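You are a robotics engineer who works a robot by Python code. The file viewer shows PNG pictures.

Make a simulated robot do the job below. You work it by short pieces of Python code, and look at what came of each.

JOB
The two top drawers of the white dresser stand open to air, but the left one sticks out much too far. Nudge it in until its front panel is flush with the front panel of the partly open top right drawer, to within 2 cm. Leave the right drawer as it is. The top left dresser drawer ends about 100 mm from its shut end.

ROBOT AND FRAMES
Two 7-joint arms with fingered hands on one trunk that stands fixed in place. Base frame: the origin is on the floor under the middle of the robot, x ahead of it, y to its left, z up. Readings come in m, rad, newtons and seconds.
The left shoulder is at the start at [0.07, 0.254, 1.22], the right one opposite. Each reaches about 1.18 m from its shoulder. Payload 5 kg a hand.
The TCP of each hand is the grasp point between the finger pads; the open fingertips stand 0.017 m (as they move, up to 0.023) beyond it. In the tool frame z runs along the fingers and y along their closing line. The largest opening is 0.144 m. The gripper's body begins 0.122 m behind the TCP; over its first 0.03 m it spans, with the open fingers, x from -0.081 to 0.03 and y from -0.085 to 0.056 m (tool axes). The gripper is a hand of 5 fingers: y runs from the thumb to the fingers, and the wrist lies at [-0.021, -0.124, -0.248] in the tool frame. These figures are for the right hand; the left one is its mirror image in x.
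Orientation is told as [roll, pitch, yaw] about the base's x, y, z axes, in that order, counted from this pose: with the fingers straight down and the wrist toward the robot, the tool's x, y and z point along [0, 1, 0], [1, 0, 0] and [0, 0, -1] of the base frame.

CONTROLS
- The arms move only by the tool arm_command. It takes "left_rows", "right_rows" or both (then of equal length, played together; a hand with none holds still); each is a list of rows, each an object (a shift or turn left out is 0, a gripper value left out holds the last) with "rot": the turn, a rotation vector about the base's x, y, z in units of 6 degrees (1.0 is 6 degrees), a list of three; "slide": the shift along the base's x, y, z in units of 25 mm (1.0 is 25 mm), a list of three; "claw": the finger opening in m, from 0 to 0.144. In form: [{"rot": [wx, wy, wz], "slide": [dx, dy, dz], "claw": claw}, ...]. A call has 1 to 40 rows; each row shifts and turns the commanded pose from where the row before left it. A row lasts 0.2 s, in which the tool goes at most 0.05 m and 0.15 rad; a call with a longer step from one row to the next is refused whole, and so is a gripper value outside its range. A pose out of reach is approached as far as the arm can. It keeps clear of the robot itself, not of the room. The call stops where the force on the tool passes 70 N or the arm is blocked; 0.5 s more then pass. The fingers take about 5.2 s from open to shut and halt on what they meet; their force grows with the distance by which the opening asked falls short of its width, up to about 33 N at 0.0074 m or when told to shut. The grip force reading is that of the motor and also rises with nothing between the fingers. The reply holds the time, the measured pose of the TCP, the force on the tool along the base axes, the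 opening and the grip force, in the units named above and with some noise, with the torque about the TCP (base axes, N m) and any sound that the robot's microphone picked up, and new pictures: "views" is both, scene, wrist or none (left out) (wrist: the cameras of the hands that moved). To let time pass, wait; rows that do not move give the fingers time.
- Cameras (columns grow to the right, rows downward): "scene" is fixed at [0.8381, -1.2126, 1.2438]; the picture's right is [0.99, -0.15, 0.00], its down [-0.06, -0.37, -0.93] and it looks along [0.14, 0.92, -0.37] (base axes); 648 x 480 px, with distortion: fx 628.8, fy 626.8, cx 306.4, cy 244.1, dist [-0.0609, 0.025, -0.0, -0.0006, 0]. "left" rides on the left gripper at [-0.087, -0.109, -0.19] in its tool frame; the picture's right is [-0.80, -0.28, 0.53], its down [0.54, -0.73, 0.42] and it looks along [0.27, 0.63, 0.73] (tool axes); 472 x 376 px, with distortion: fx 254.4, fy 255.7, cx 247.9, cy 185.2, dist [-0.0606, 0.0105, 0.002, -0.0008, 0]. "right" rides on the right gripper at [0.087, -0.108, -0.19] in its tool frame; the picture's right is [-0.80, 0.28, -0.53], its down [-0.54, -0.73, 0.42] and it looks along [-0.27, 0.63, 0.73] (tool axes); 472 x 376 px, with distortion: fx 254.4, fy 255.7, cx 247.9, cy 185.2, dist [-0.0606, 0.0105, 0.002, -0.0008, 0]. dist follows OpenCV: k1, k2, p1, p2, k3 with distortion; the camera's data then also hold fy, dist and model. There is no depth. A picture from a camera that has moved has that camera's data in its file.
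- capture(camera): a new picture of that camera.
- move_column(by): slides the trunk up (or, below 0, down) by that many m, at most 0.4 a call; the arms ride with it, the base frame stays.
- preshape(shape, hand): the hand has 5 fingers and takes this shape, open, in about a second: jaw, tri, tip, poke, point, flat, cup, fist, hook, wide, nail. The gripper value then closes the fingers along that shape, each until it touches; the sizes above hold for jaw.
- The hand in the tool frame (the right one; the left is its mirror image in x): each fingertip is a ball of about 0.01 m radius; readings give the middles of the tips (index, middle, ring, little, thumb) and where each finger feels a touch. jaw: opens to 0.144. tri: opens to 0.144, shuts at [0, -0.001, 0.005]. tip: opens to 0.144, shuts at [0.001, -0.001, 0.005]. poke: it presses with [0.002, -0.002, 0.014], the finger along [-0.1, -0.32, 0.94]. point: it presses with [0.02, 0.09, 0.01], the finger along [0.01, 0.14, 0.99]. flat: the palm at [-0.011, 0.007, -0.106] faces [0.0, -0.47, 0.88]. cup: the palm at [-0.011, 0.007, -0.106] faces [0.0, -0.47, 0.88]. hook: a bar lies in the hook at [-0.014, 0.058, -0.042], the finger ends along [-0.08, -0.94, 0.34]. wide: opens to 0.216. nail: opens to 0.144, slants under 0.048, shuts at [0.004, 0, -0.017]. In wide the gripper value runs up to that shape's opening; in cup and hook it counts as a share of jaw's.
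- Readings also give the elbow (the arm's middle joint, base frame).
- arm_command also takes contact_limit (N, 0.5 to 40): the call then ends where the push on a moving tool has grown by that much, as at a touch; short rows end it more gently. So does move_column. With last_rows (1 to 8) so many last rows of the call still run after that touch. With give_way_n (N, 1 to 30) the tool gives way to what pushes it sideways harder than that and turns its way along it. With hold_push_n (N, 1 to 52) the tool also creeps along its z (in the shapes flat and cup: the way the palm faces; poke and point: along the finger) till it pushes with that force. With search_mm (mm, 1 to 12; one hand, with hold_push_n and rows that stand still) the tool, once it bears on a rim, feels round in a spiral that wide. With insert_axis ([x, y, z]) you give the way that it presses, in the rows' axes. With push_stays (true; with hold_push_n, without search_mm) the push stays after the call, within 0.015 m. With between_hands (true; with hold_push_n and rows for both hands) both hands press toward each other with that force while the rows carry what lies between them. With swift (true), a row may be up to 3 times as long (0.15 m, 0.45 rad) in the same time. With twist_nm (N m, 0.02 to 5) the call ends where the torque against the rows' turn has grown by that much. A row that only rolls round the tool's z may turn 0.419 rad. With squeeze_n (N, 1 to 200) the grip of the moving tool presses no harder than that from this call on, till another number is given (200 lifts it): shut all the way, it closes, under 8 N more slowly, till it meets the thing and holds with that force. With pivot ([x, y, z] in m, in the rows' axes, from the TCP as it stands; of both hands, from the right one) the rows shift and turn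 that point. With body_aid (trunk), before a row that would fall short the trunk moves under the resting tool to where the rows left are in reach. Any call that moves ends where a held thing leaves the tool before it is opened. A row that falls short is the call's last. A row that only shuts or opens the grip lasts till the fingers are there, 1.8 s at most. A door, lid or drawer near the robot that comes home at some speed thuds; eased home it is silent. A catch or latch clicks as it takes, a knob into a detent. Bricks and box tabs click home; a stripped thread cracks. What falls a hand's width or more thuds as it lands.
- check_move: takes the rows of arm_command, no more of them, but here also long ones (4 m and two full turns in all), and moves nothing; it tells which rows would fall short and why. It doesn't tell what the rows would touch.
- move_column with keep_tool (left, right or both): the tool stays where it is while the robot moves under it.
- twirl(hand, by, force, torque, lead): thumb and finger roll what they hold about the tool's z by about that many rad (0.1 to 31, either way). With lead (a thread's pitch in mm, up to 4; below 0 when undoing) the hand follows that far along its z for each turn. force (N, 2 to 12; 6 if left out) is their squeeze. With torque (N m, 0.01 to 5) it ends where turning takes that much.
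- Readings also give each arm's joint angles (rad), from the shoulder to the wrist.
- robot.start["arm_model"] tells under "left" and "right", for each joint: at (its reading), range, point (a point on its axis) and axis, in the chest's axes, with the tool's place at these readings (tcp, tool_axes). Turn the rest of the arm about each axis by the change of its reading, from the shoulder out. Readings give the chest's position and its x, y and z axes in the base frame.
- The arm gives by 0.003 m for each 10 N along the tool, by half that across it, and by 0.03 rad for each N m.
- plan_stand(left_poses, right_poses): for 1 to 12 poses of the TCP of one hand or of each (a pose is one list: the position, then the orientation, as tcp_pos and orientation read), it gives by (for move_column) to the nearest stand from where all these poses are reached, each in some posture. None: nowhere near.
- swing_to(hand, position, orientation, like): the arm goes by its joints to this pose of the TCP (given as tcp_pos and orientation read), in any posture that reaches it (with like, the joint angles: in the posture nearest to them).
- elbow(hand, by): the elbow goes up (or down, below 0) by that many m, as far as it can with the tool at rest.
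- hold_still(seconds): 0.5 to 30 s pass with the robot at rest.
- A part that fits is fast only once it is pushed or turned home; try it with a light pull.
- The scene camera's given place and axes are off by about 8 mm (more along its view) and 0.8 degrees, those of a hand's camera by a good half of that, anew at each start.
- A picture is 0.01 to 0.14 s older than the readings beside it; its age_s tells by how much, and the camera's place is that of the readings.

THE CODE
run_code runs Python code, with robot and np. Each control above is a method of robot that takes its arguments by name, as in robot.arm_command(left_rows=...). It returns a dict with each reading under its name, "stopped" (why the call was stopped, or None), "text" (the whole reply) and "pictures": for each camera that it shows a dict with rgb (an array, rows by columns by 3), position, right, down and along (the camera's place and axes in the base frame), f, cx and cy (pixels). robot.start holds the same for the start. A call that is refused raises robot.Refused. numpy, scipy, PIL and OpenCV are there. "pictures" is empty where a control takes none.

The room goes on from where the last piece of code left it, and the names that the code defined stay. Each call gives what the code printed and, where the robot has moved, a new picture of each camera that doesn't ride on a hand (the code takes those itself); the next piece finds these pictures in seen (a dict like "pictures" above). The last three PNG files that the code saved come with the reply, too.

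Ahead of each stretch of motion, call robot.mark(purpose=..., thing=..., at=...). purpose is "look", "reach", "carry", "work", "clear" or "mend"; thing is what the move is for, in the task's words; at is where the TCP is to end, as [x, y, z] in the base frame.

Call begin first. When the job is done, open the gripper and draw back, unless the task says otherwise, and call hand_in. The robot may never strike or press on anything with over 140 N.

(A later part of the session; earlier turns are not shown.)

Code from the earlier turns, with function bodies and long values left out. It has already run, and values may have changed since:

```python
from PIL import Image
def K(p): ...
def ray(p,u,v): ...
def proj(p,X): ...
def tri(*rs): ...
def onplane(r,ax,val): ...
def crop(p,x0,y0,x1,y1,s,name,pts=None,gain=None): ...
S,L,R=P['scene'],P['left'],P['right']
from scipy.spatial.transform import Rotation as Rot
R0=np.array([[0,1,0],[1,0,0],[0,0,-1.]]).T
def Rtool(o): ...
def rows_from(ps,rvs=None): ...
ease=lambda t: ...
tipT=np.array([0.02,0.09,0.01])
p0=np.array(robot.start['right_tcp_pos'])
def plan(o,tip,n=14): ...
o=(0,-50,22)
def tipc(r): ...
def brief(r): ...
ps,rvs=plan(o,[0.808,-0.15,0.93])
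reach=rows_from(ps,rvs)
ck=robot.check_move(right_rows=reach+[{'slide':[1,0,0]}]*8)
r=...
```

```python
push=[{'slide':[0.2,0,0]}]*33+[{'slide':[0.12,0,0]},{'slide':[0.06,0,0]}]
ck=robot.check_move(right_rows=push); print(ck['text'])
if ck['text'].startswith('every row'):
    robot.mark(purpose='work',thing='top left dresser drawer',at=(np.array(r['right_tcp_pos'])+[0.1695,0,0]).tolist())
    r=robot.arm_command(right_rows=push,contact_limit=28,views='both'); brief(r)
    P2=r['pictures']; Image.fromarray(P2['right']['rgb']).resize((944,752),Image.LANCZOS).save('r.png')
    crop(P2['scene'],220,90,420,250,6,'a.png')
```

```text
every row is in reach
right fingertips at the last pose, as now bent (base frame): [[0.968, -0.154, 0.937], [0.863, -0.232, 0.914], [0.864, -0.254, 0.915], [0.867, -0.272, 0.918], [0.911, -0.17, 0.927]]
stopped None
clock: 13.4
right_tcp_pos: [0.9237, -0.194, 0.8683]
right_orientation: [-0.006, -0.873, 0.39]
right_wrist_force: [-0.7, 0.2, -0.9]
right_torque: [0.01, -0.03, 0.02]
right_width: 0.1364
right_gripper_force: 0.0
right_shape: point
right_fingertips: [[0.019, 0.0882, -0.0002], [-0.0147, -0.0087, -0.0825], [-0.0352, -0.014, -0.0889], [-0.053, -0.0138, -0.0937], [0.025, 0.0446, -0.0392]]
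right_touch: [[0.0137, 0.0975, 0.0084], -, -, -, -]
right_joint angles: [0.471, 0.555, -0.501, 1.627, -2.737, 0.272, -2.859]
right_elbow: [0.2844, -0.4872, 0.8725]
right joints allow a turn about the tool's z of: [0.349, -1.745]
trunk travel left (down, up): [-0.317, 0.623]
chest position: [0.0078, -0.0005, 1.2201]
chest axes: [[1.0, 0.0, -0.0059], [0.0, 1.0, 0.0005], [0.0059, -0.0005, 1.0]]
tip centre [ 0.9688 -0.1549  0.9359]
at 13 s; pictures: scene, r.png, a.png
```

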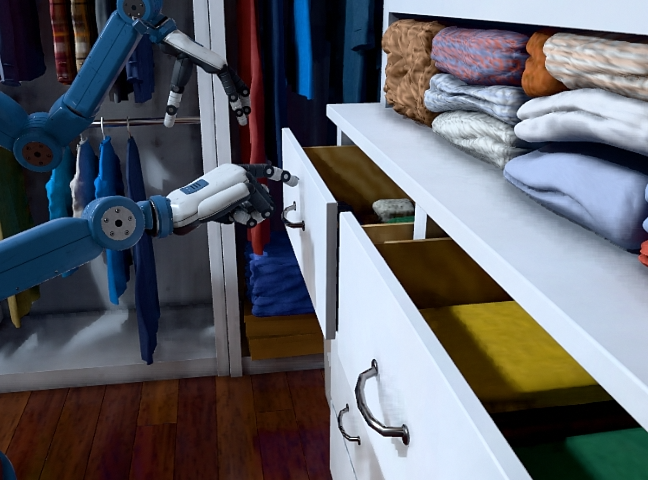

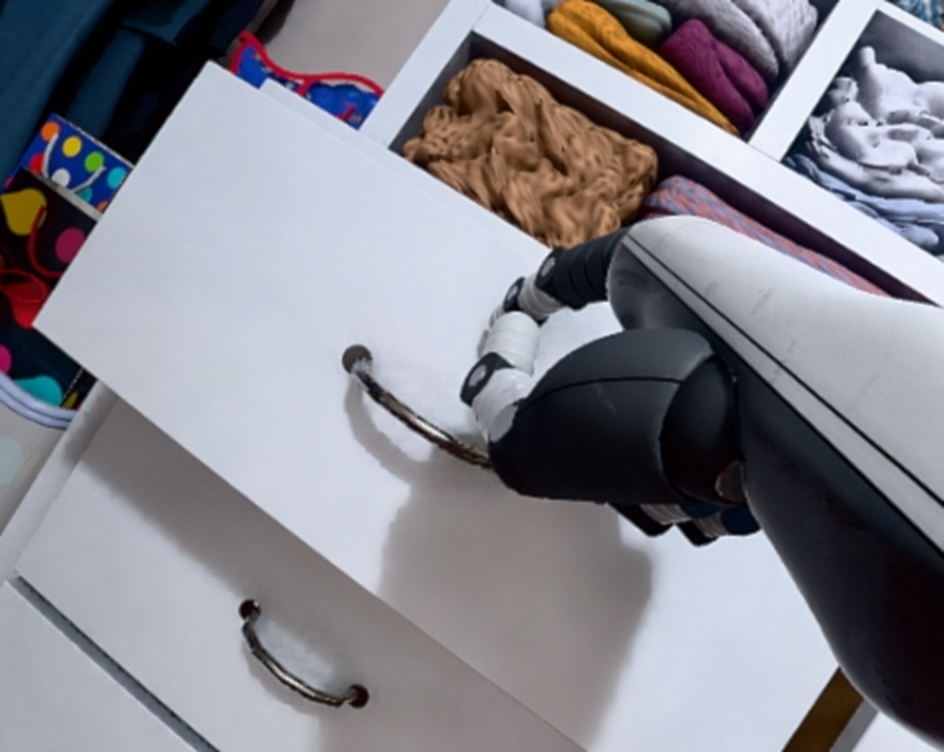

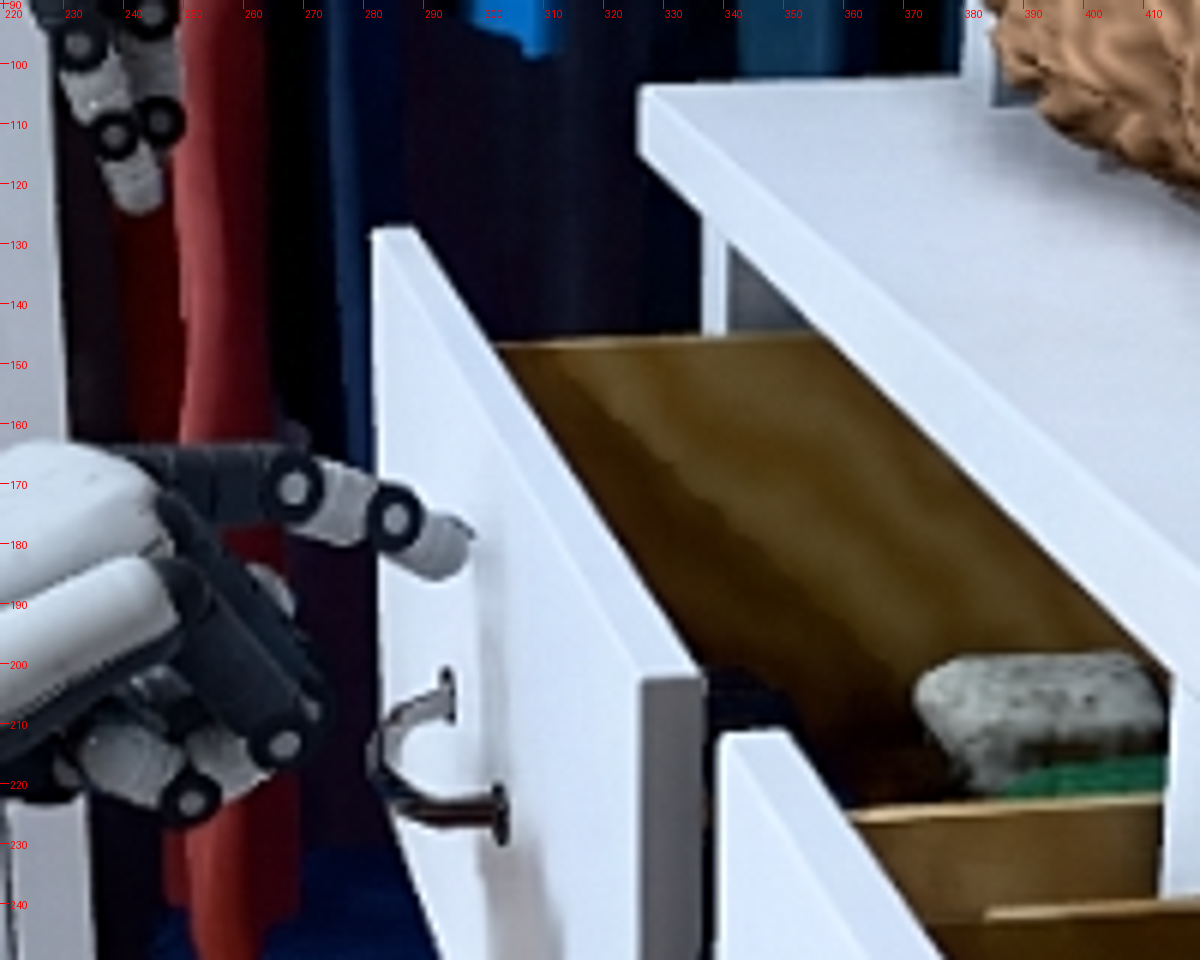

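```python
for nm,uv in [('L far out',(281.5,127.7)),('L far in',(288.5,127.2)),('L near out',(326,202.5)),('L near in',(337,202)),('R far out',(339.3,211.7)),('R far in',(350.7,211)),('R in bottom of pic',(532,479))]:
    print(nm,onplane(ray(S,*uv),2,0.9753))
def edge(p,rows,guess,w=6):
    g=p['rgb'].astype(float)[...,2]; out=[]
    for v in rows:
        u0=int(round(guess(v))); seg=g[v,u0-w:u0+w+1]; d=-np.diff(seg); i=int(np.argmax(d))
        lo,hi=max(i-1,0),min(i+2,len(d)); ww=np.clip(d[lo:hi],0,None)
        out.append(onplane(ray(p,u0-w+.5+(np.arange(lo,hi)*ww).sum()/ww.sum(),v),2,0.9753))
    return np.array(out)
def offset(p,sh=0):
    A=edge(p,range(131,199,2),lambda v:np.interp(v,[127,202],[288.5+sh*.5,337+sh*.77]))
    B=edge(p,range(246,470,5),lambda v:np.interp(v,[211,479],[350.7,532]))
    a=np.polyfit(A[:,1],A[:,0],1); b=np.polyfit(B[:,1],B[:,0],1)
    print('slopes',a[0],b[0],'inner x at the gap: left',np.polyval(a,-0.425),'right',np.polyval(b,-0.425))
    return np.polyval(b,-0.425)-np.polyval(a,-0.425)
print(offset(P2['scene']))
```

```text
L far out [0.9921 0.1367 0.9753]
L far in [1.0078 0.1399 0.9753]
L near out [ 0.9916 -0.397   0.9753]
L near in [ 1.0071 -0.3971  0.9753]
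R far out [ 1.0019 -0.4387  0.9753]
R far in [ 1.0174 -0.4381  0.9753]
R in bottom of pic [ 1.0164 -0.9444  0.9753]
slopes 0.002007362404497052 0.0020135498734950184 inner x at the gap: left 1.0065013888724292 right 1.0174256744252967
0.010924285552867508
at 13 s; pictures: none, as the robot has not moved
```

```python
robot.mark(purpose='work',thing='top left dresser drawer',at=(np.array(r['right_tcp_pos'])+[0.01,0,0]).tolist())
r=robot.arm_command(right_rows=[{'slide':[d/25,0,0]} for d in (2,3,2.5,1.5,1.0)],contact_limit=28,views='scene'); brief(r)
P3=r['pictures']; crop(P3['scene'],220,90,420,250,6,'a.png'); print(offset(P3['scene'],10))
```

```text
stopped None
clock: 14.8
right_tcp_pos: [0.9329, -0.1922, 0.8686]
right_orientation: [-0.005, -0.875, 0.388]
right_wrist_force: [-0.2, 0.5, -0.2]
right_torque: [0.02, 0.02, -0.01]
right_width: 0.0
right_gripper_force: 0.1
right_shape: point
right_fingertips: [[0.0197, 0.0896, 0.0007], [-0.0147, -0.0087, -0.0825], [-0.0352, -0.014, -0.0889], [-0.053, -0.0138, -0.0937], [0.025, 0.0446, -0.0392]]
right_joint angles: [0.494, 0.548, -0.517, 1.595, -2.73, 0.262, -2.861]
right_elbow: [0.2904, -0.484, 0.8743]
right joints allow a turn about the tool's z of: [0.349, -1.745]
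trunk travel left (down, up): [-0.317, 0.623]
chest position: [0.0079, -0.0005, 1.2201]
chest axes: [[1.0, 0.0, -0.0059], [0.0, 1.0, 0.0005], [0.0059, -0.0005, 1.0]]
tip centre [ 0.9792 -0.152   0.9369]
slopes 0.001962425341556195 0.0019737173657265305 inner x at the gap: left 1.017233807865291 right 1.0174068745220857
0.0001730666567947292
at 15 s; pictures: scene, a.png
```

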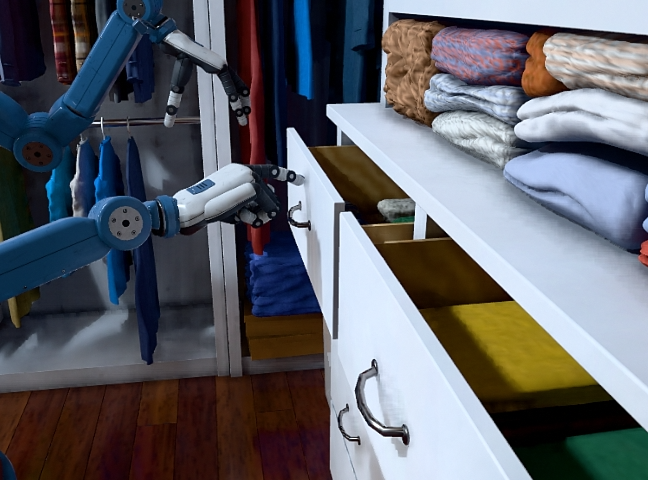

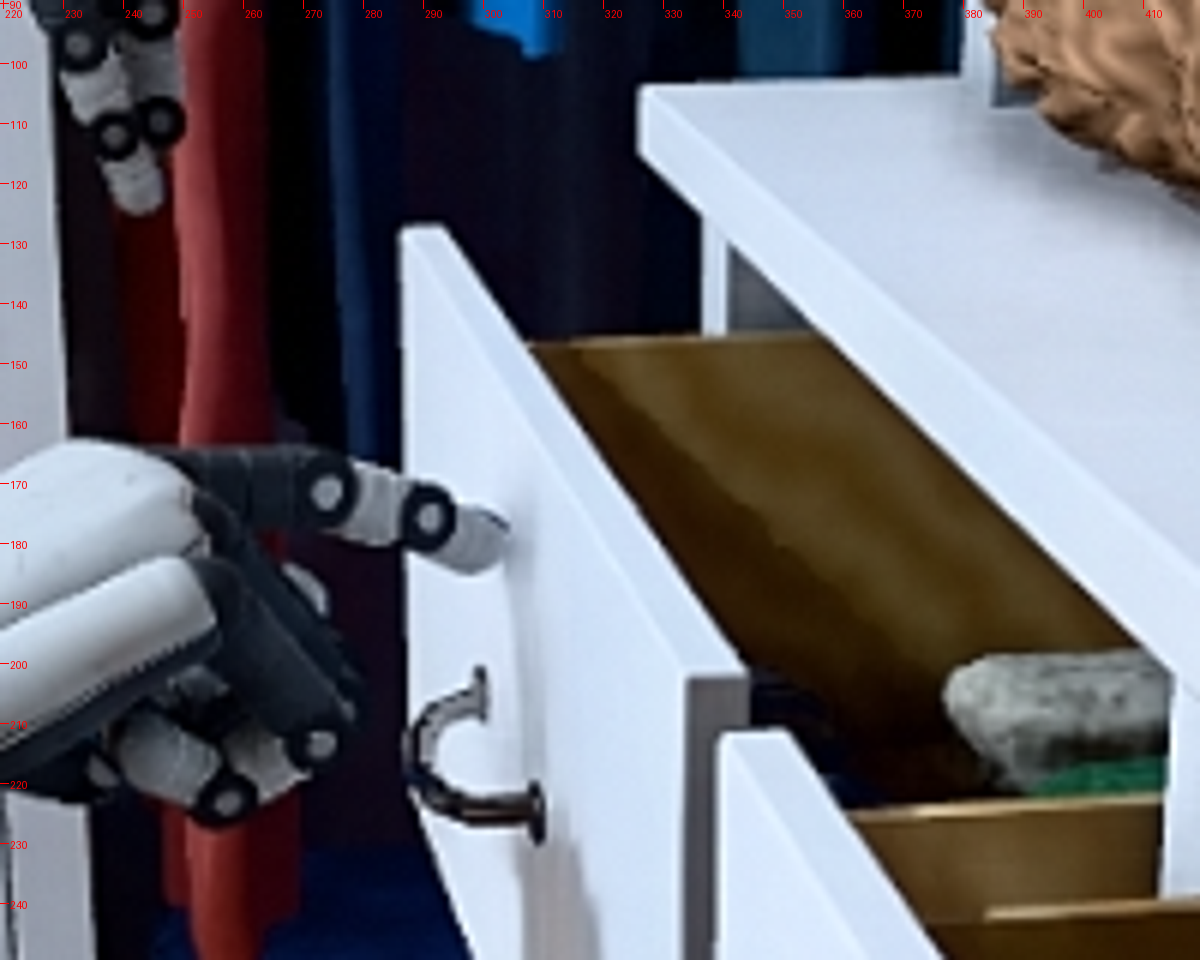

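```python
pc=np.array(r['right_tcp_pos']); s=ease(np.linspace(0,1,9)); ps=pc+np.outer(s,[-0.15,0,0.02])
back=rows_from(ps)
ck=robot.check_move(right_rows=back); print(ck['text'])
if ck['text'].startswith('every row'):
    robot.mark(purpose='clear',thing='top left dresser drawer',at=ps[-1].tolist())
    r=robot.arm_command(right_rows=back); print(r['stopped'])
    r=robot.preshape(shape='jaw',hand='right'); brief(r)
    P4={c:robot.capture(camera=c)['pictures'][c] for c in ('scene','left','right')}
    print(offset(P4['scene'],10))
    B0=edge(S,range(246,470,5),lambda v:np.interp(v,[211,479],[350.7,532])); print('right drawer at start',np.polyval(np.polyfit(B0[:,1],B0[:,0],1),-0.425))
    for c in ('left','right'): Image.fromarray(P4[c]['rgb']).resize((944,752),Image.LANCZOS).save(c+'4.png')
```

```text
every row is in reach
right fingertips at the last pose, as now bent (base frame): [[0.828, -0.153, 0.957], [0.723, -0.232, 0.934], [0.724, -0.254, 0.935], [0.727, -0.272, 0.938], [0.771, -0.17, 0.947]]
None
stopped None
clock: 17.6
right_tcp_pos: [0.7826, -0.1927, 0.8888]
right_orientation: [-0.002, -0.873, 0.388]
right_wrist_force: [-0.1, 0.0, 0.3]
right_torque: [0.0, -0.04, 0.01]
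right_width: 0.1373
right_gripper_force: 0.0
right_shape: jaw
right_fingertips: [[0.0085, 0.0803, 0.0048], [-0.0157, 0.0778, 0.0059], [-0.0398, 0.0781, 0.0021], [-0.0591, 0.0665, -0.0199], [0.0011, -0.0787, 0.0043]]
right_joint angles: [0.157, 0.586, -0.311, 2.023, -2.841, 0.421, -2.819]
right_elbow: [0.1643, -0.5057, 0.8351]
trunk travel left (down, up): [-0.317, 0.623]
chest position: [0.0072, -0.0005, 1.2201]
chest axes: [[1.0, 0.0, -0.0053], [0.0, 1.0, 0.0005], [0.0053, -0.0005, 1.0]]
tip centre [ 0.8306 -0.1639  0.9472]
slopes 0.0018943555757436976 0.0020373773540011387 inner x at the gap: left 1.0172688497523577 right 1.0174298172989267
0.00016096754656902412
right drawer at start 1.0174100033278304
at 18 s; pictures: scene, left4.png, right4.png
```

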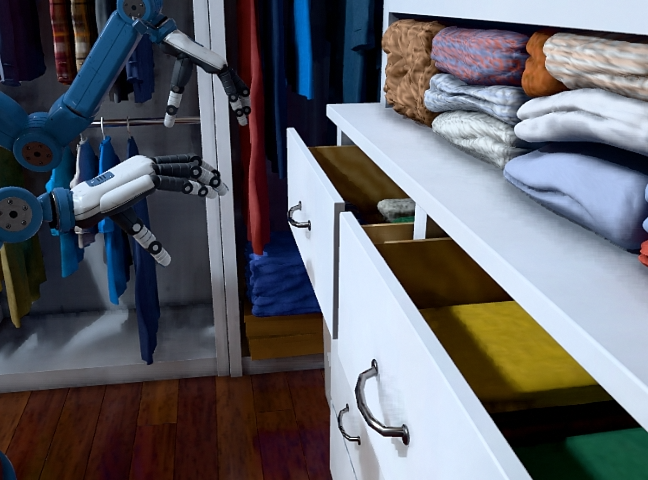

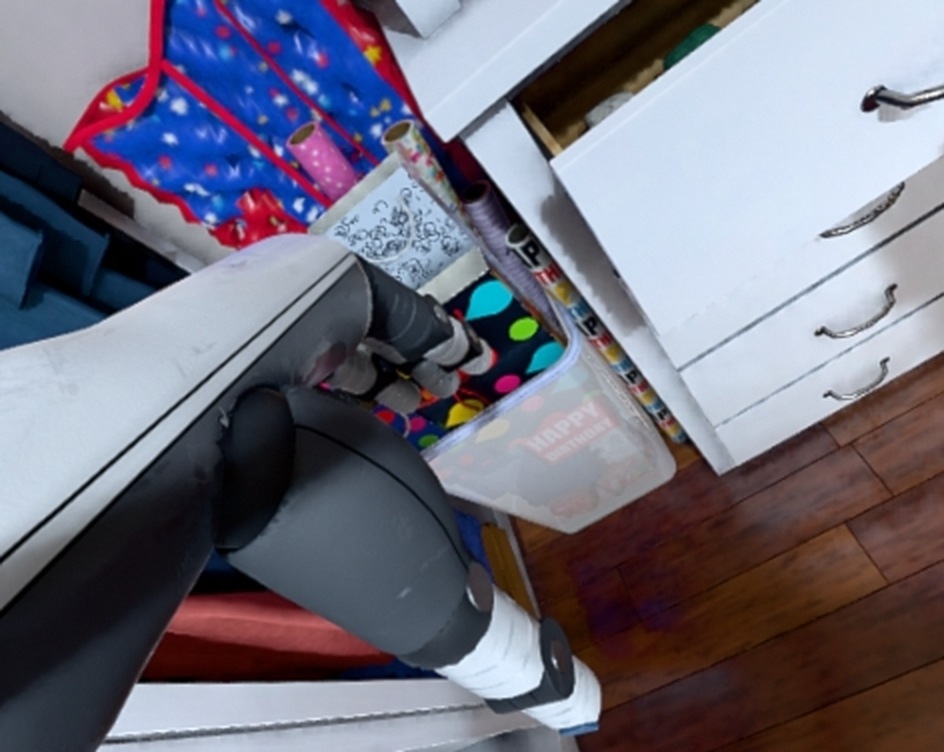

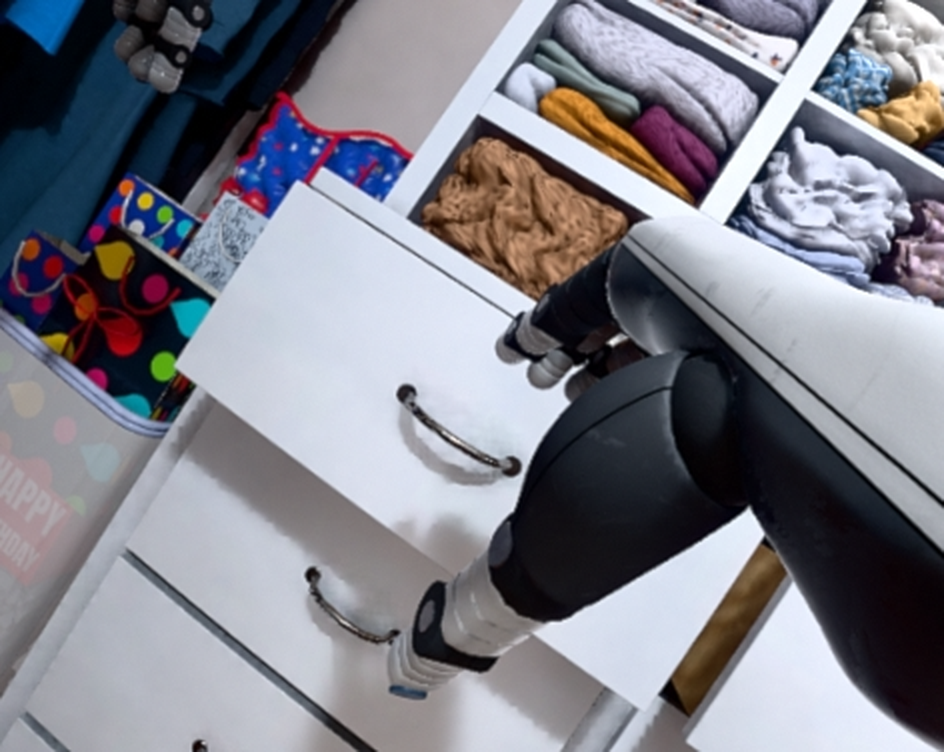

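Request:
hand_in()

```text
Handed in.
```

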